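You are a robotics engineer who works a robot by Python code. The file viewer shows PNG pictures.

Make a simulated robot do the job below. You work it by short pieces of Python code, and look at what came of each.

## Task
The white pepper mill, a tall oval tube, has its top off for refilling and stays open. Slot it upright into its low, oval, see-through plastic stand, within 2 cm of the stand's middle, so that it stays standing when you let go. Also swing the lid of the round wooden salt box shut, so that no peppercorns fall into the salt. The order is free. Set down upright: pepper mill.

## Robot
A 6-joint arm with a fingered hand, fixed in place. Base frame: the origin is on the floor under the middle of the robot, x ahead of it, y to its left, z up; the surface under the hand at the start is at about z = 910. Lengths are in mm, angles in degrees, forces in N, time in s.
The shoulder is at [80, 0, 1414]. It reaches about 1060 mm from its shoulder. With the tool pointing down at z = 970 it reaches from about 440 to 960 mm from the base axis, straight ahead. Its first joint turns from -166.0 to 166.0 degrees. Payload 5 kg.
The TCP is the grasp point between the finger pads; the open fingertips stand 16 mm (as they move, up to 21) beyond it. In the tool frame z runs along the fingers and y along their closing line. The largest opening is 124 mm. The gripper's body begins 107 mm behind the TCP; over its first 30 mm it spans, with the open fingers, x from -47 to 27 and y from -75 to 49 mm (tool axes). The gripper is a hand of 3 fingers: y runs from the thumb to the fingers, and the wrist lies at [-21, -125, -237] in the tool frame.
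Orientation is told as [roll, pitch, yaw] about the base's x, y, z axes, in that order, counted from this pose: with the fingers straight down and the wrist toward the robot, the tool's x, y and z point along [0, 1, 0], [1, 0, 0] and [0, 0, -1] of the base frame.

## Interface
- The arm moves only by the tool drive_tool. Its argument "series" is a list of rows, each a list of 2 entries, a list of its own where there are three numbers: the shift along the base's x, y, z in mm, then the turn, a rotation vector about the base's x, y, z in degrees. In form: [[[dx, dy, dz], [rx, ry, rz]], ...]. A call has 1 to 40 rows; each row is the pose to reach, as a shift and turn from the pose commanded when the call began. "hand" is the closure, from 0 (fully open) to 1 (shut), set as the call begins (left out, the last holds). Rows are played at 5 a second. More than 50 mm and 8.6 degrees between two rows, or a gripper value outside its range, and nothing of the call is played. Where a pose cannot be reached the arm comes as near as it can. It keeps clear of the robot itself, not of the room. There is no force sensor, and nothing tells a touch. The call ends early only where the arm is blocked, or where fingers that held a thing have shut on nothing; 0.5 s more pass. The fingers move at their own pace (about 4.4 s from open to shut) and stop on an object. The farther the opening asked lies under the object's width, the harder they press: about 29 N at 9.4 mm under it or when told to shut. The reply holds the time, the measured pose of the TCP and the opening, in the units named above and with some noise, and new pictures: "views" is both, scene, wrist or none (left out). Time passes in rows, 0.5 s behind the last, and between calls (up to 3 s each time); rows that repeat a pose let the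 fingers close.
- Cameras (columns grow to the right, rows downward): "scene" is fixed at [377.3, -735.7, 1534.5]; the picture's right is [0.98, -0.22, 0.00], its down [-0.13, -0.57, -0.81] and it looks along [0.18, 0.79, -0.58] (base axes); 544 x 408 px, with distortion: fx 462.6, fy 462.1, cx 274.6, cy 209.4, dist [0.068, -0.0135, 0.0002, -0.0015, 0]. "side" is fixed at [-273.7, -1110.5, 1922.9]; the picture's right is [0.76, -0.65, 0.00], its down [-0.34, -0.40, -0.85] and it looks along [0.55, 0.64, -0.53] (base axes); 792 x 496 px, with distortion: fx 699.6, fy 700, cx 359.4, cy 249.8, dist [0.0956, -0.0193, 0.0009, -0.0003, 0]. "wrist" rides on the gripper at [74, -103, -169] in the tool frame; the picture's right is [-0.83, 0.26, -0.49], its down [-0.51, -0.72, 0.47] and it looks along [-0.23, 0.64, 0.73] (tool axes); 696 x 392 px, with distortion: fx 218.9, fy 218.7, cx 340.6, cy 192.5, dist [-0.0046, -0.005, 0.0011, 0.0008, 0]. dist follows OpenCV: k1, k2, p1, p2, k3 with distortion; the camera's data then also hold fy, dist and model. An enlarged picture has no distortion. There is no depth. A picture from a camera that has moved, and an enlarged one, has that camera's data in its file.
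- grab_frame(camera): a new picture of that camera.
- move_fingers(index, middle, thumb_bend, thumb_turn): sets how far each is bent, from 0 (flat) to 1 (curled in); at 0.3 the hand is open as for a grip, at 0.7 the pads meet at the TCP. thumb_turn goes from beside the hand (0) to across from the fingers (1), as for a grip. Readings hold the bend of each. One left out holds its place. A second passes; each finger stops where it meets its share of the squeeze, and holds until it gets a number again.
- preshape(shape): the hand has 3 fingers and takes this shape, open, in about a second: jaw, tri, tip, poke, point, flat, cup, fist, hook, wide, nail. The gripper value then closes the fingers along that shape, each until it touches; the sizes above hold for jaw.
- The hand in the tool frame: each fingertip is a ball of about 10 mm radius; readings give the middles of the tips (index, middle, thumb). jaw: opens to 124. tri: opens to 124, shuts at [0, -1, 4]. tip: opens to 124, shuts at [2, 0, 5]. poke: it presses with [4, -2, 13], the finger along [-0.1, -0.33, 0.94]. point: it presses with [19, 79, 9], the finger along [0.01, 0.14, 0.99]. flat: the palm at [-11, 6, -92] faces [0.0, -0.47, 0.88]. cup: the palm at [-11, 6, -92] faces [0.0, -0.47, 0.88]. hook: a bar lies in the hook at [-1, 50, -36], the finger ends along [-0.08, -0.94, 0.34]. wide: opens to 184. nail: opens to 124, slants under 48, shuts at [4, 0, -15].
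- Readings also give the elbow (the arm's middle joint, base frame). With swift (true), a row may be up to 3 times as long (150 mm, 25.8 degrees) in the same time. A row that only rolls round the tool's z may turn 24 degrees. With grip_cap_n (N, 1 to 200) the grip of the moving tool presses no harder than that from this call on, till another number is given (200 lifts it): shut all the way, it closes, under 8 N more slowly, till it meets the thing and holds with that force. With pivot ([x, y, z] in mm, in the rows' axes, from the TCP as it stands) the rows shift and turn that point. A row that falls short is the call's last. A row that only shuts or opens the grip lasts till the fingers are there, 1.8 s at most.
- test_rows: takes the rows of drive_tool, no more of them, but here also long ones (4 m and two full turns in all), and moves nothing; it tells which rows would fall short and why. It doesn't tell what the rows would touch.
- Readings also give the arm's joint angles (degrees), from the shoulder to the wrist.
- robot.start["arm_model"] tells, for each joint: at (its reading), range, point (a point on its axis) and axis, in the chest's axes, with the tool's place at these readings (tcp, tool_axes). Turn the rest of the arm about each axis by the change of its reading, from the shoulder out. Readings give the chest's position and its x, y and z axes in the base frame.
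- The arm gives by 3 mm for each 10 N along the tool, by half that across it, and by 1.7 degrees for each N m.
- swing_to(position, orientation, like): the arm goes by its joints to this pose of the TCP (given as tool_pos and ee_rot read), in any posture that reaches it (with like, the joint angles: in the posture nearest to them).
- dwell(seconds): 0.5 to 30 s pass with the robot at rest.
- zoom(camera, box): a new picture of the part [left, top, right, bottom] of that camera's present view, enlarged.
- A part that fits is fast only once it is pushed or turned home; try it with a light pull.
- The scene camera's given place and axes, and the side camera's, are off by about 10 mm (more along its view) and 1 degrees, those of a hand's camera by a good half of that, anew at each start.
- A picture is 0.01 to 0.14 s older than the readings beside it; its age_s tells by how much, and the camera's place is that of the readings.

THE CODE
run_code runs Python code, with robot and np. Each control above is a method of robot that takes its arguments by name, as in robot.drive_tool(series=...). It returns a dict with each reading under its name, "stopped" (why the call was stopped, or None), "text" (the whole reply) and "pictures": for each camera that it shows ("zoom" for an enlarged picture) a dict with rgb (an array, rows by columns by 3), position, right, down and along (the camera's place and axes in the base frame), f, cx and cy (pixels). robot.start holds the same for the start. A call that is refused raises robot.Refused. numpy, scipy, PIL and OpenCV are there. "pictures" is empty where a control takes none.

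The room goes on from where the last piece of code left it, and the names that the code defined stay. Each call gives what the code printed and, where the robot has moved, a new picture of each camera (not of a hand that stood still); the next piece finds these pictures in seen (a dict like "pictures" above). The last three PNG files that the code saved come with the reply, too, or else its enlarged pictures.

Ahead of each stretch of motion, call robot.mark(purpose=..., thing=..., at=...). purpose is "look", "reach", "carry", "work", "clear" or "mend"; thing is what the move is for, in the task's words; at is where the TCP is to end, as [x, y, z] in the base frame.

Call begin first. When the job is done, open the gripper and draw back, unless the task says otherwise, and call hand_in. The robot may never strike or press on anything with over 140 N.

Request:
begin()

```text
The code runs in /workdir/runs/start0.
clock: 0.0
tool_pos: [650.5, 361.8, 1180.6]
ee_rot: [0.0, 0.1, 0.0]
finger_gap: 124.0
shape: jaw
bend: [0.3, 0.3, 0.3, 0.97]
fingertips: [[8.5, 70.6, 4.0], [-15.6, 71.2, 6.0], [0.3, -72.0, 1.8]]
joint angles: [-37.4, 43.6, 0.0, 100.9, -23.2, -111.9, 22.2]
elbow: [329.5, 191.7, 1143.8]
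chest position: [-0.5, 0.4, 1413.8]
chest axes: [[1.0, -0.0002, 0.0], [0.0002, 1.0, 0.0], [0.0, 0.0, 1.0]]
at 0 s; pictures: scene, wrist, side
```

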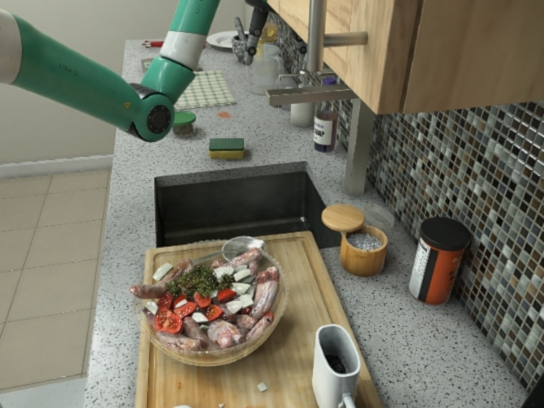

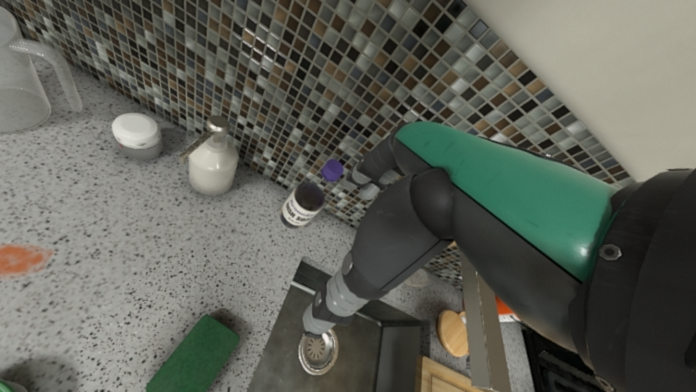

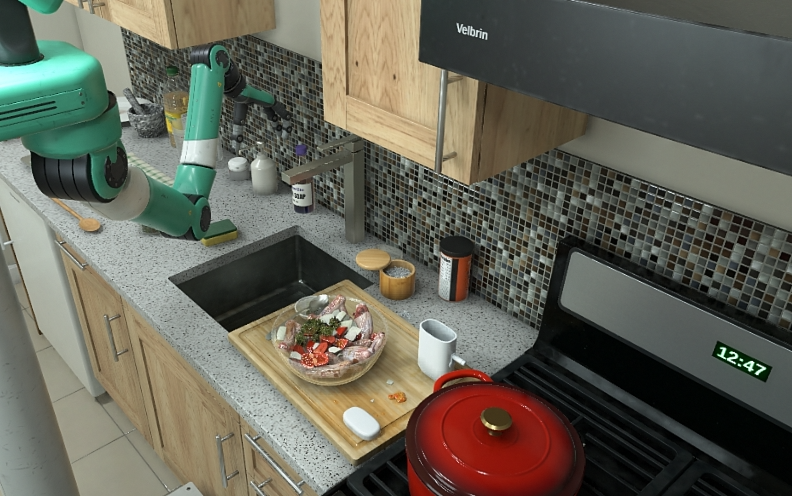

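```python
print(robot.start.keys())
print(robot.start['arm_model'])
for k,p in robot.start['pictures'].items():
    print(k,{a:b for a,b in p.items() if a!='rgb'})
from PIL import Image
def sv(p,n): Image.fromarray(np.asarray(p['rgb']).astype(np.uint8)).save(n)
z1=robot.zoom(camera='scene',box=[305,180,425,290])['pictures']['zoom']
z2=robot.zoom(camera='side',box=[335,220,455,310])['pictures']['zoom']
z3=robot.zoom(camera='side',box=[385,305,495,395])['pictures']['zoom']
sv(z1,'a.png');sv(z2,'b.png');sv(z3,'c.png')
for z in (z1,z2,z3): print(z['rgb'].shape,{a:b for a,b in z.items() if a!='rgb'})
```

```text
dict_keys(['stopped', 'text', 'clock', 'tool_pos', 'ee_rot', 'finger_gap', 'shape', 'bend', 'fingertips', 'joint angles', 'elbow', 'chest position', 'chest axes', 'pictures', 'arm_model'])
{'at': [-37.4, 43.6, 0.0, 100.93, -23.21, -111.89, 22.24], 'range': [[-164.0, 164.0], [-66.0, 124.0], [0.0, 0.0], [2.0, 147.0], [-164.0, 164.0], [-115.0, 55.0], [-172.0, 172.0]], 'point': [[80.0, -0.1, 106.9], [80.0, -0.1, 0.2], [148.2, 52.1, -90.0], [330.1, 191.2, -273.0], [410.0, 252.3, -200.0], [525.4, 340.5, 3.8], [567.5, 340.5, -52.1]], 'axis': [[0.0, 0.0, -1.0], [0.6074, -0.7944, 0.0], [0.0, 0.0, 0.0], [0.6074, -0.7944, 0.0], [0.4609, 0.3523, 0.8145], [0.3031, -0.9251, 0.2286], [0.6022, 0.0, -0.7983]], 'slides': [False, False, False, False, False, False, False], 'tcp': [650.3, 361.8, -233.6], 'tool_axes': [[-0.0011, 1.0, -0.0008], [1.0, 0.0011, 0.0005], [0.0005, -0.0008, -1.0]]}
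scene {'position': array([ 377.3, -735.7, 1534.5]), 'right': array([ 0.9765, -0.2155,  0.    ]), 'down': array([-0.1255, -0.5687, -0.8129]), 'along': array([ 0.1752,  0.7938, -0.5824]), 'f': 462.6, 'cx': 274.6, 'cy': 209.4, 'fy': 462.1, 'dist': array([ 0.068 , -0.0135,  0.0002, -0.0015,  0.    ]), 'model': 'radial', 'age_s': 0.121}
wrist {'position': array([ 546.6,  436.8, 1349.5]), 'right': array([ 0.262 , -0.8287,  0.4946]), 'down': array([-0.721 , -0.5087, -0.4705]), 'along': array([ 0.6416, -0.2333, -0.7308]), 'f': 218.9, 'cx': 340.6, 'cy': 192.5, 'fy': 218.7, 'dist': array([-0.0046, -0.005 ,  0.0011,  0.0008,  0.    ]), 'model': 'radial', 'age_s': 0.124}
side {'position': array([ -273.7, -1110.5,  1922.9]), 'right': array([ 0.7586, -0.6515,  0.    ]), 'down': array([-0.3441, -0.4006, -0.8492]), 'along': array([ 0.5533,  0.6442, -0.5281]), 'f': 699.6, 'cx': 359.4, 'cy': 249.8, 'fy': 700.0, 'dist': array([ 0.0956, -0.0193,  0.0009, -0.0003,  0.    ]), 'model': 'radial', 'age_s': 0.12}
(410, 544, 3) {'position': array([ 377.3, -735.7, 1534.5]), 'right': array([ 0.9765, -0.2155,  0.    ]), 'down': array([-0.1255, -0.5687, -0.8129]), 'along': array([ 0.1752,  0.7938, -0.5824]), 'f': 1723.0, 'cx': -63.1, 'cy': 109.6, 'age_s': 0.121}
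(498, 792, 3) {'position': array([ -273.7, -1110.5,  1922.9]), 'right': array([ 0.7586, -0.6515,  0.    ]), 'down': array([-0.3441, -0.4006, -0.8492]), 'along': array([ 0.5533,  0.6442, -0.5281]), 'f': 3877.5, 'cx': 199.0, 'cy': 165.0, 'age_s': 0.12}
(498, 792, 3) {'position': array([ -273.7, -1110.5,  1922.9]), 'right': array([ 0.7586, -0.6515,  0.    ]), 'down': array([-0.3441, -0.4006, -0.8492]), 'along': array([ 0.5533,  0.6442, -0.5281]), 'f': 3892.2, 'cx': -50.6, 'cy': -305.6, 'age_s': 0.12}
at 0 s; pictures: a.png, b.png, c.png
```

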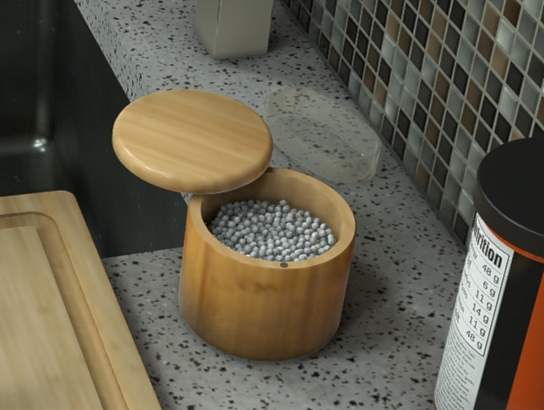

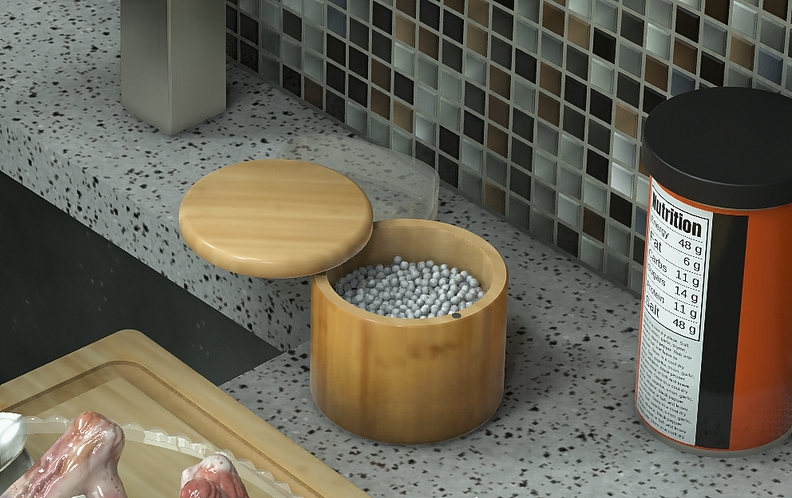

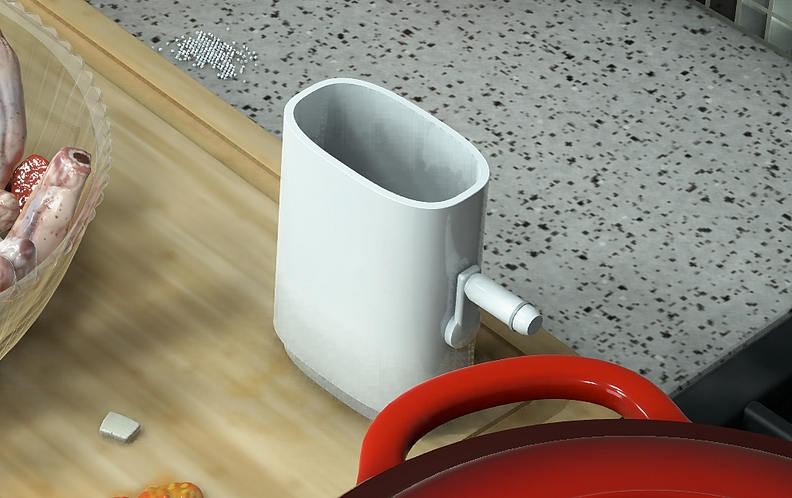

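```python
import cv2
def Z(cam,box): return robot.zoom(camera=cam,box=box)['pictures']['zoom']
def avgZ(cam,box,n=4):
    ps=[Z(cam,box) for _ in range(n)]
    p=dict(ps[0]); p['rgb']=np.mean([np.asarray(q['rgb'],float) for q in ps],0); return p
def up(p,s):
    q=dict(p); q['rgb']=np.clip(cv2.resize(np.asarray(p['rgb'],np.float32),None,fx=s,fy=s,interpolation=cv2.INTER_CUBIC),0,255)
    q['f']=p['f']*s; q['cx']=(p['cx']+.5)*s-.5; q['cy']=(p['cy']+.5)*s-.5
    if 'fy' in p: q['fy']=p['fy']*s
    return q
st1=up(avgZ('scene',[340,190,412,244]),2)
st2=up(avgZ('side',[360,232,424,272]),1.5)
m1=up(avgZ('scene',[280,316,402,408]),2)
sv(st1,'a.png');sv(st2,'b.png');sv(m1,'c.png')
for z in (st1,st2,m1): print(z['rgb'].shape,z['f'],z['cx'],z['cy'])
```

```text
(820, 1088, 3) 7021.2 -989.1 295.1
(747, 1188, 3) 13004.099999999999 -10.850000000000001 333.54999999999995
(820, 1088, 3) 4154.8 -48.3 -948.1
at 0 s; pictures: a.png, b.png, c.png
```

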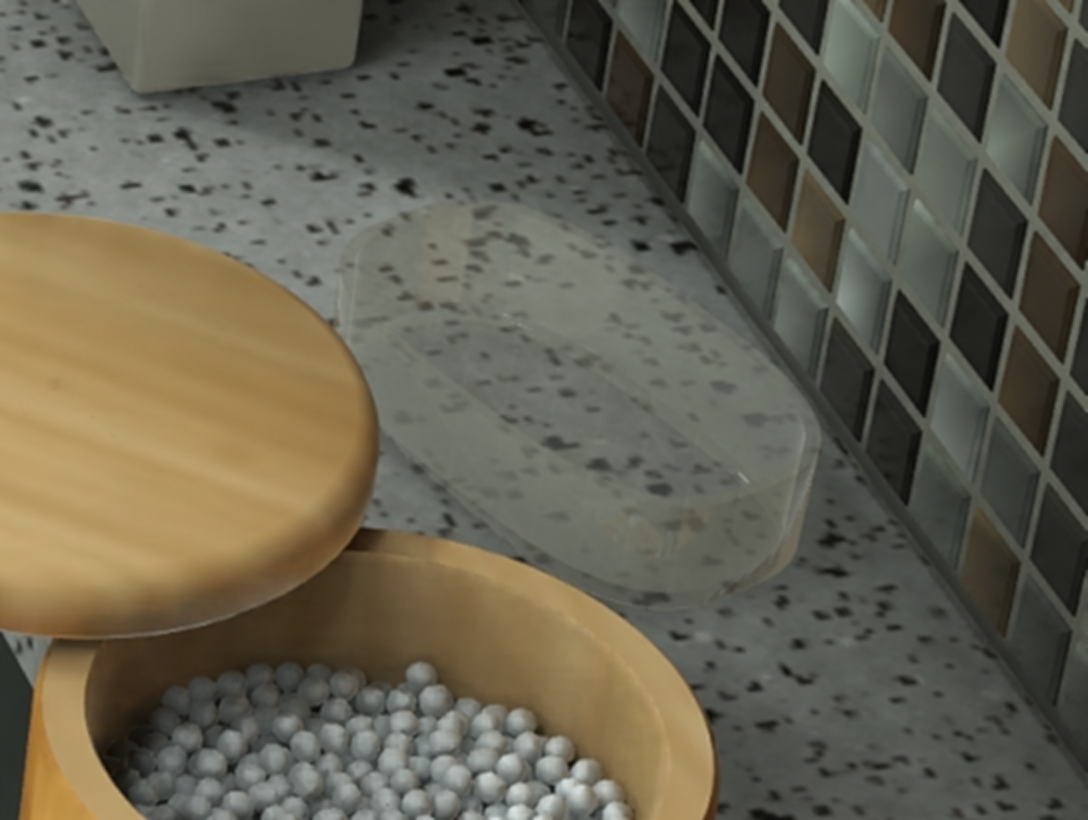

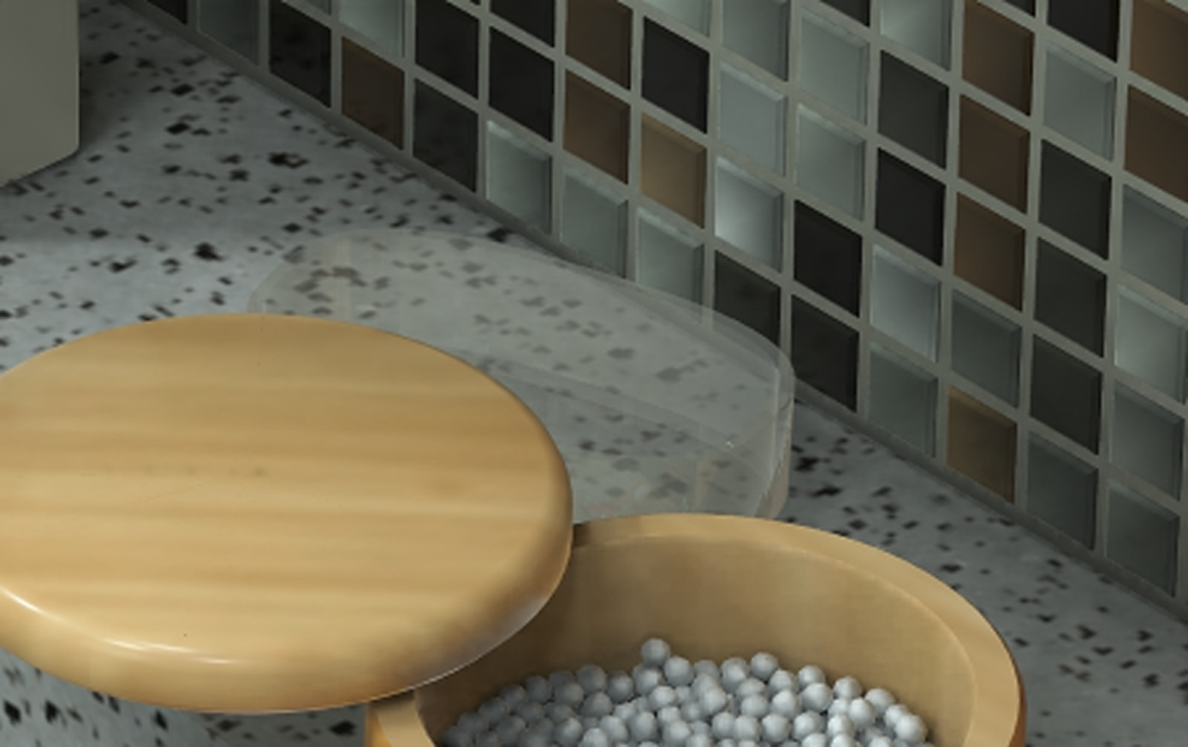

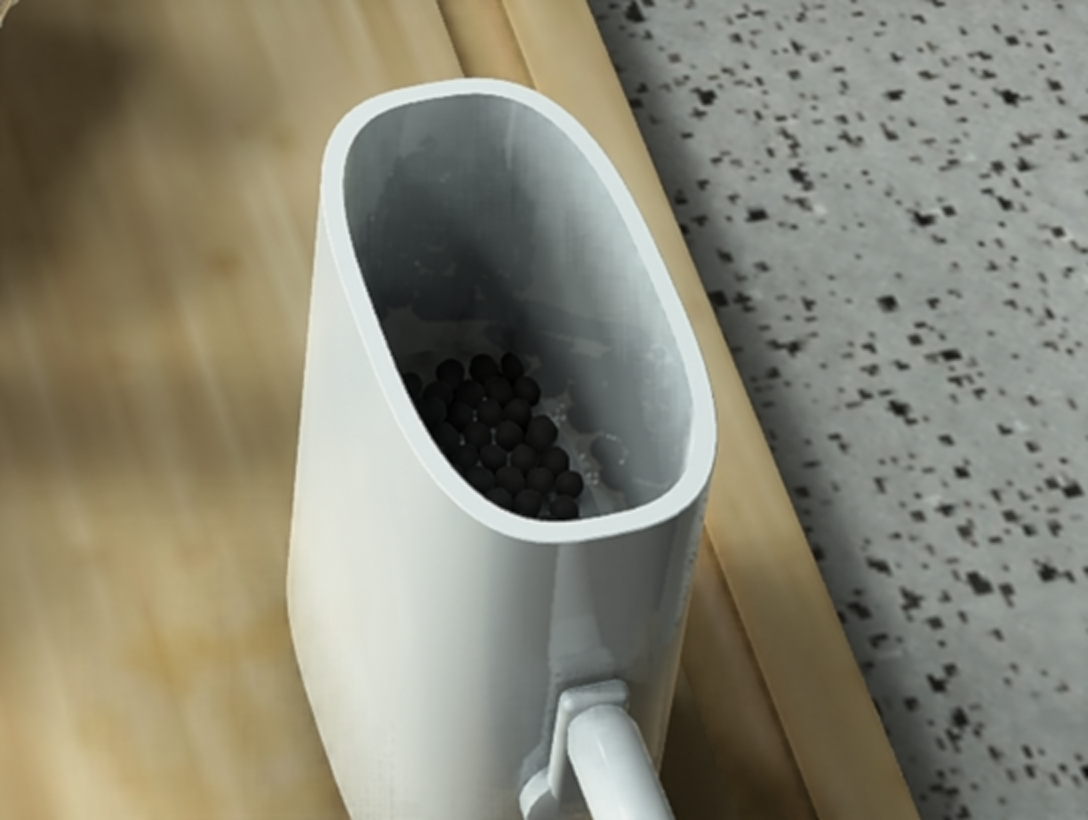

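```python
np.set_printoptions(precision=2,suppress=True,linewidth=150)
P0=robot.start['pictures']
def Rm(p): return np.array([p['right'],p['down'],p['along']],float)
def norm_xy(p,uv):
    uv=np.asarray(uv,float).reshape(-1,2)
    K=np.array([[p['f'],0,p['cx']],[0,p.get('fy',p['f']),p['cy']],[0,0,1]])
    if 'dist' in p: return cv2.undistortPoints(uv.reshape(-1,1,2),K,np.array(p['dist'],float)).reshape(-1,2)
    return np.c_[(uv[:,0]-p['cx'])/p['f'],(uv[:,1]-p['cy'])/p['f']]
def ray(p,uv):
    xy=norm_xy(p,uv); d=np.c_[xy,np.ones(len(xy))]@Rm(p); return d/np.linalg.norm(d,axis=1)[:,None]
def onz(p,uv,z,ax=2):
    d=ray(p,uv);o=np.array(p['position']);return o+d*((z-o[ax])/d[:,ax])[:,None]
def tri(*obs):
    A=np.zeros((3,3));b=np.zeros(3);L=[]
    for p,uv in obs:
        d=ray(p,uv)[0];M=np.eye(3)-np.outer(d,d);A+=M;b+=M@p['position'];L.append((M,p['position']))
    x=np.linalg.solve(A,b);return x,[round(float(np.linalg.norm(M@(x-o))),1) for M,o in L]
def proj(p,X):
    X=np.asarray(X,float).reshape(-1,3);c=(X-p['position'])@Rm(p).T
    x=c[:,0]/c[:,2];y=c[:,1]/c[:,2]
    if 'dist' in p:
        k1,k2,p1,p2,k3=p['dist'];r2=x*x+y*y;g=1+k1*r2+k2*r2**2+k3*r2**3
        x,y=x*g+2*p1*x*y+p2*(r2+2*x*x),y*g+p1*(r2+2*y*y)+2*p2*x*y
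    return np.c_[p['f']*x+p['cx'],p.get('fy',p['f'])*y+p['cy']]
print('speck',tri((st1,(405,186)),(st2,(207,251))))
print('faucet corner',tri((st1,(355,65)),(st2,(78,150))))
print('magnet',tri((z1,(284,265)),(z2,(456,315))))
print('salt ball',tri((st1,(420,675)),(st2,(655,652))))
print('lid',tri((z1,(192,137)),(z2,(276,212))))
print('mill top',tri((m1,(520,308)),(z3,(386,143))))
print('stand',onz(st1,(575,455),910))
print('cab corner',tri((P0['scene'],(377,114)),(P0['side'],(469,185))))
print('spout tip',tri((P0['scene'],(270,105)),(P0['side'],(290,185))))
h1=up(avgZ('scene',[200,0,310,80]),2)
h2=up(avgZ('side',[175,35,335,160]),1.5)
w1=up(avgZ('wrist',[370,250,530,380]),2)
sv(h1,'a.png');sv(h2,'b.png');sv(w1,'c.png')
```

```text
speck (array([751.42,  32.87, 970.37]), [9.9, 9.9])
faucet corner (array([758.43,  68.59, 967.24]), [10.2, 10.2])
magnet (array([ 654.57, -194.02, 1035.61]), [6.7, 6.7])
salt ball (array([ 681.4 , -131.29, 1018.47]), [7.5, 7.5])
lid (array([ 648.52,  -90.49, 1035.08]), [8.5, 8.5])
mill top (array([ 522.99, -414.26, 1089.1 ]), [2.3, 2.3])
stand [[782.48  25.91 910.  ]]
cab corner (array([ 509.82, -464.93, 1412.7 ]), [8.4, 8.4])
spout tip (array([ 555.73,  103.75, 1181.02]), [9.1, 9.1])
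at 0 s; pictures: a.png, b.png, c.png
```

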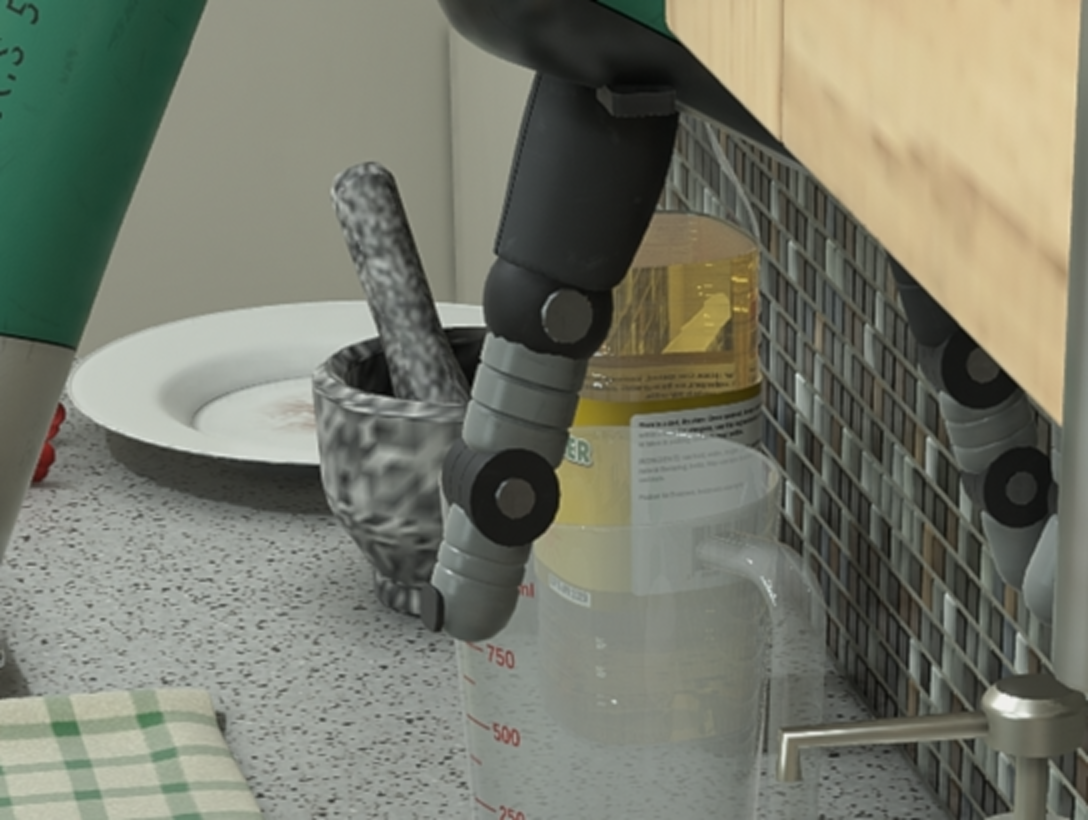

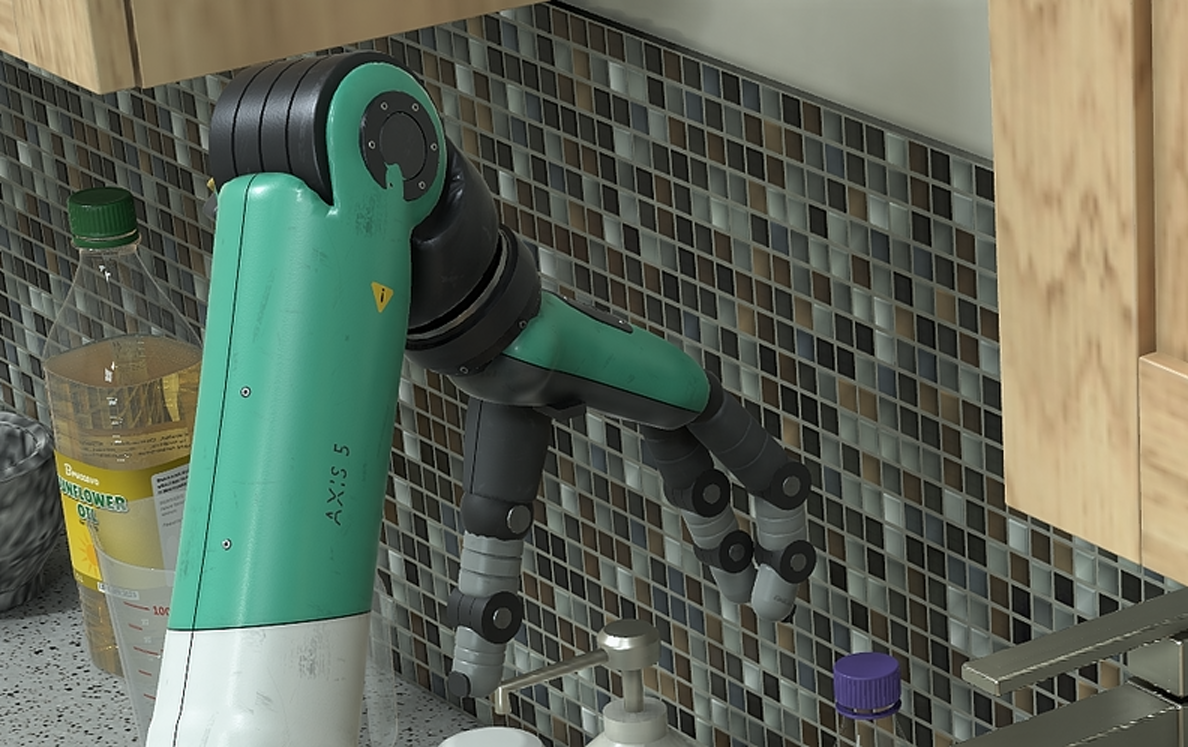

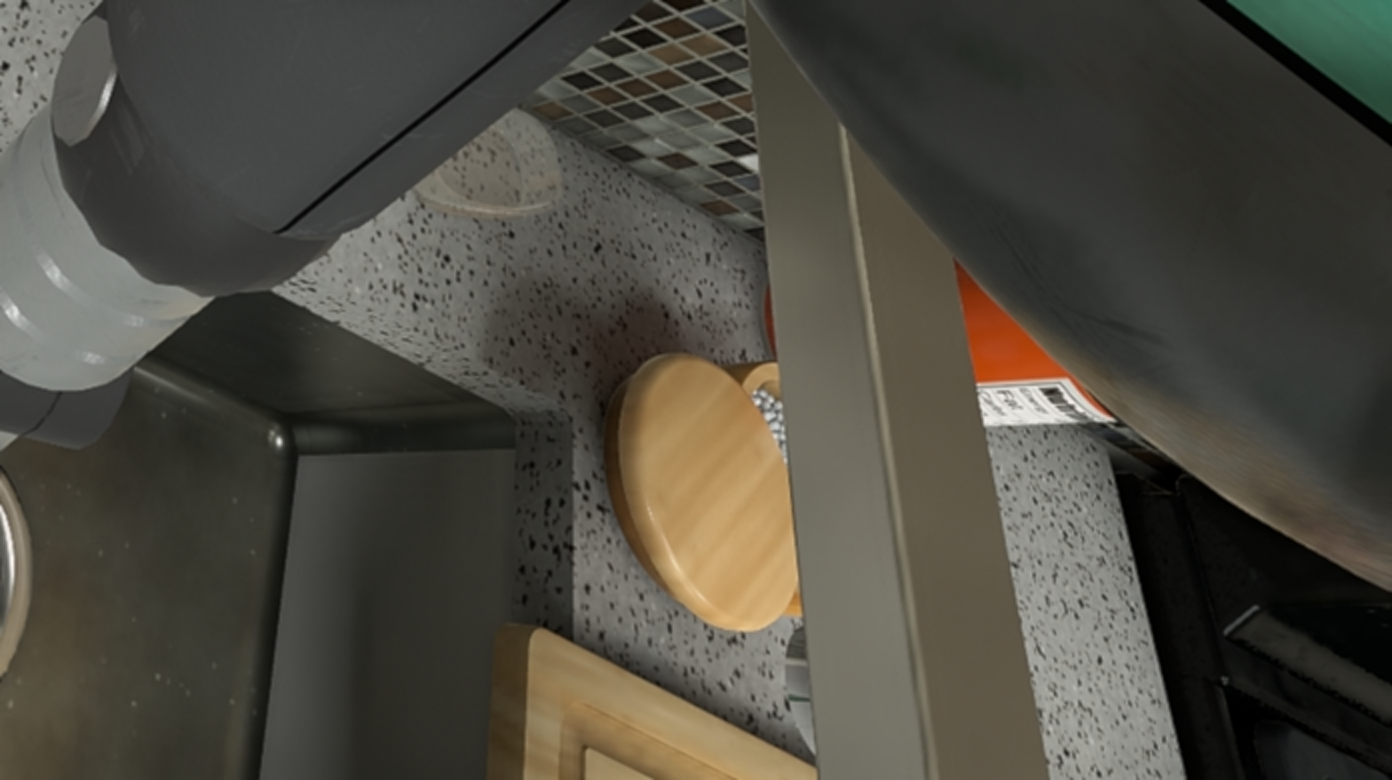

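```python
import time
def mosaic(cam,box,s=4,base=None):
    base=base or robot.grab_frame(camera=cam)['pictures'][cam]
    H,W=base['rgb'].shape[:2]
    tw,th=W/s,H/s
    l,t,r,b=box
    nx=max(1,int(np.ceil((r-l-tw)/(tw*0.85)))+1); ny=max(1,int(np.ceil((b-t-th)/(th*0.85)))+1)
    f=base['f']*s; cx=(base['cx']-l)*s; cy=(base['cy']-t)*s
    out=np.zeros((int((b-t)*s),int((r-l)*s),3),np.float32); wt=np.zeros(out.shape[:2],np.float32)
    poses=[]
    for x in np.linspace(l,max(l,r-tw),nx):
        for y in np.linspace(t,max(t,b-th),ny):
            z=Z(cam,[int(x),int(y),int(min(W,x+tw)),int(min(H,y+th))])
            k=f/z['f'];M=np.array([[k,0,cx-k*z['cx']],[0,k,cy-k*z['cy']]])
            im=np.asarray(z['rgb'],np.float32); m=np.zeros(im.shape[:2],np.float32); m[2:-2,2:-2]=1
            mm=cv2.warpAffine(m,M,out.shape[1::-1])
            out+=cv2.warpAffine(im,M,out.shape[1::-1])*mm[...,None]; wt+=mm
            poses.append([z['position'],z['right'],z['down'],z['along']])
    po=np.mean(poses,0)
    return dict(rgb=out/np.maximum(wt,1e-3)[...,None],f=f,cx=cx,cy=cy,position=po[0],right=po[1],down=po[2],along=po[3],cam=cam)
t=time.time()
MS=mosaic('scene',[0,0,544,408],4); print(time.time()-t)
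MD=mosaic('side',[100,0,700,496],4); print(time.time()-t)
MW=mosaic('wrist',[0,0,600,392],4); print(time.time()-t)
print(MW['position'],Rm(MW))
sv(MS,'a.png');sv(MD,'b.png');sv(MW,'c.png')
```

```text
15.536218166351318
34.071430683135986
50.088932037353516
[ 546.6  436.8 1349.5] [[ 0.26 -0.83  0.49]
 [-0.72 -0.51 -0.47]
 [ 0.64 -0.23 -0.73]]
at 0 s; pictures: none, as the robot has not moved
```

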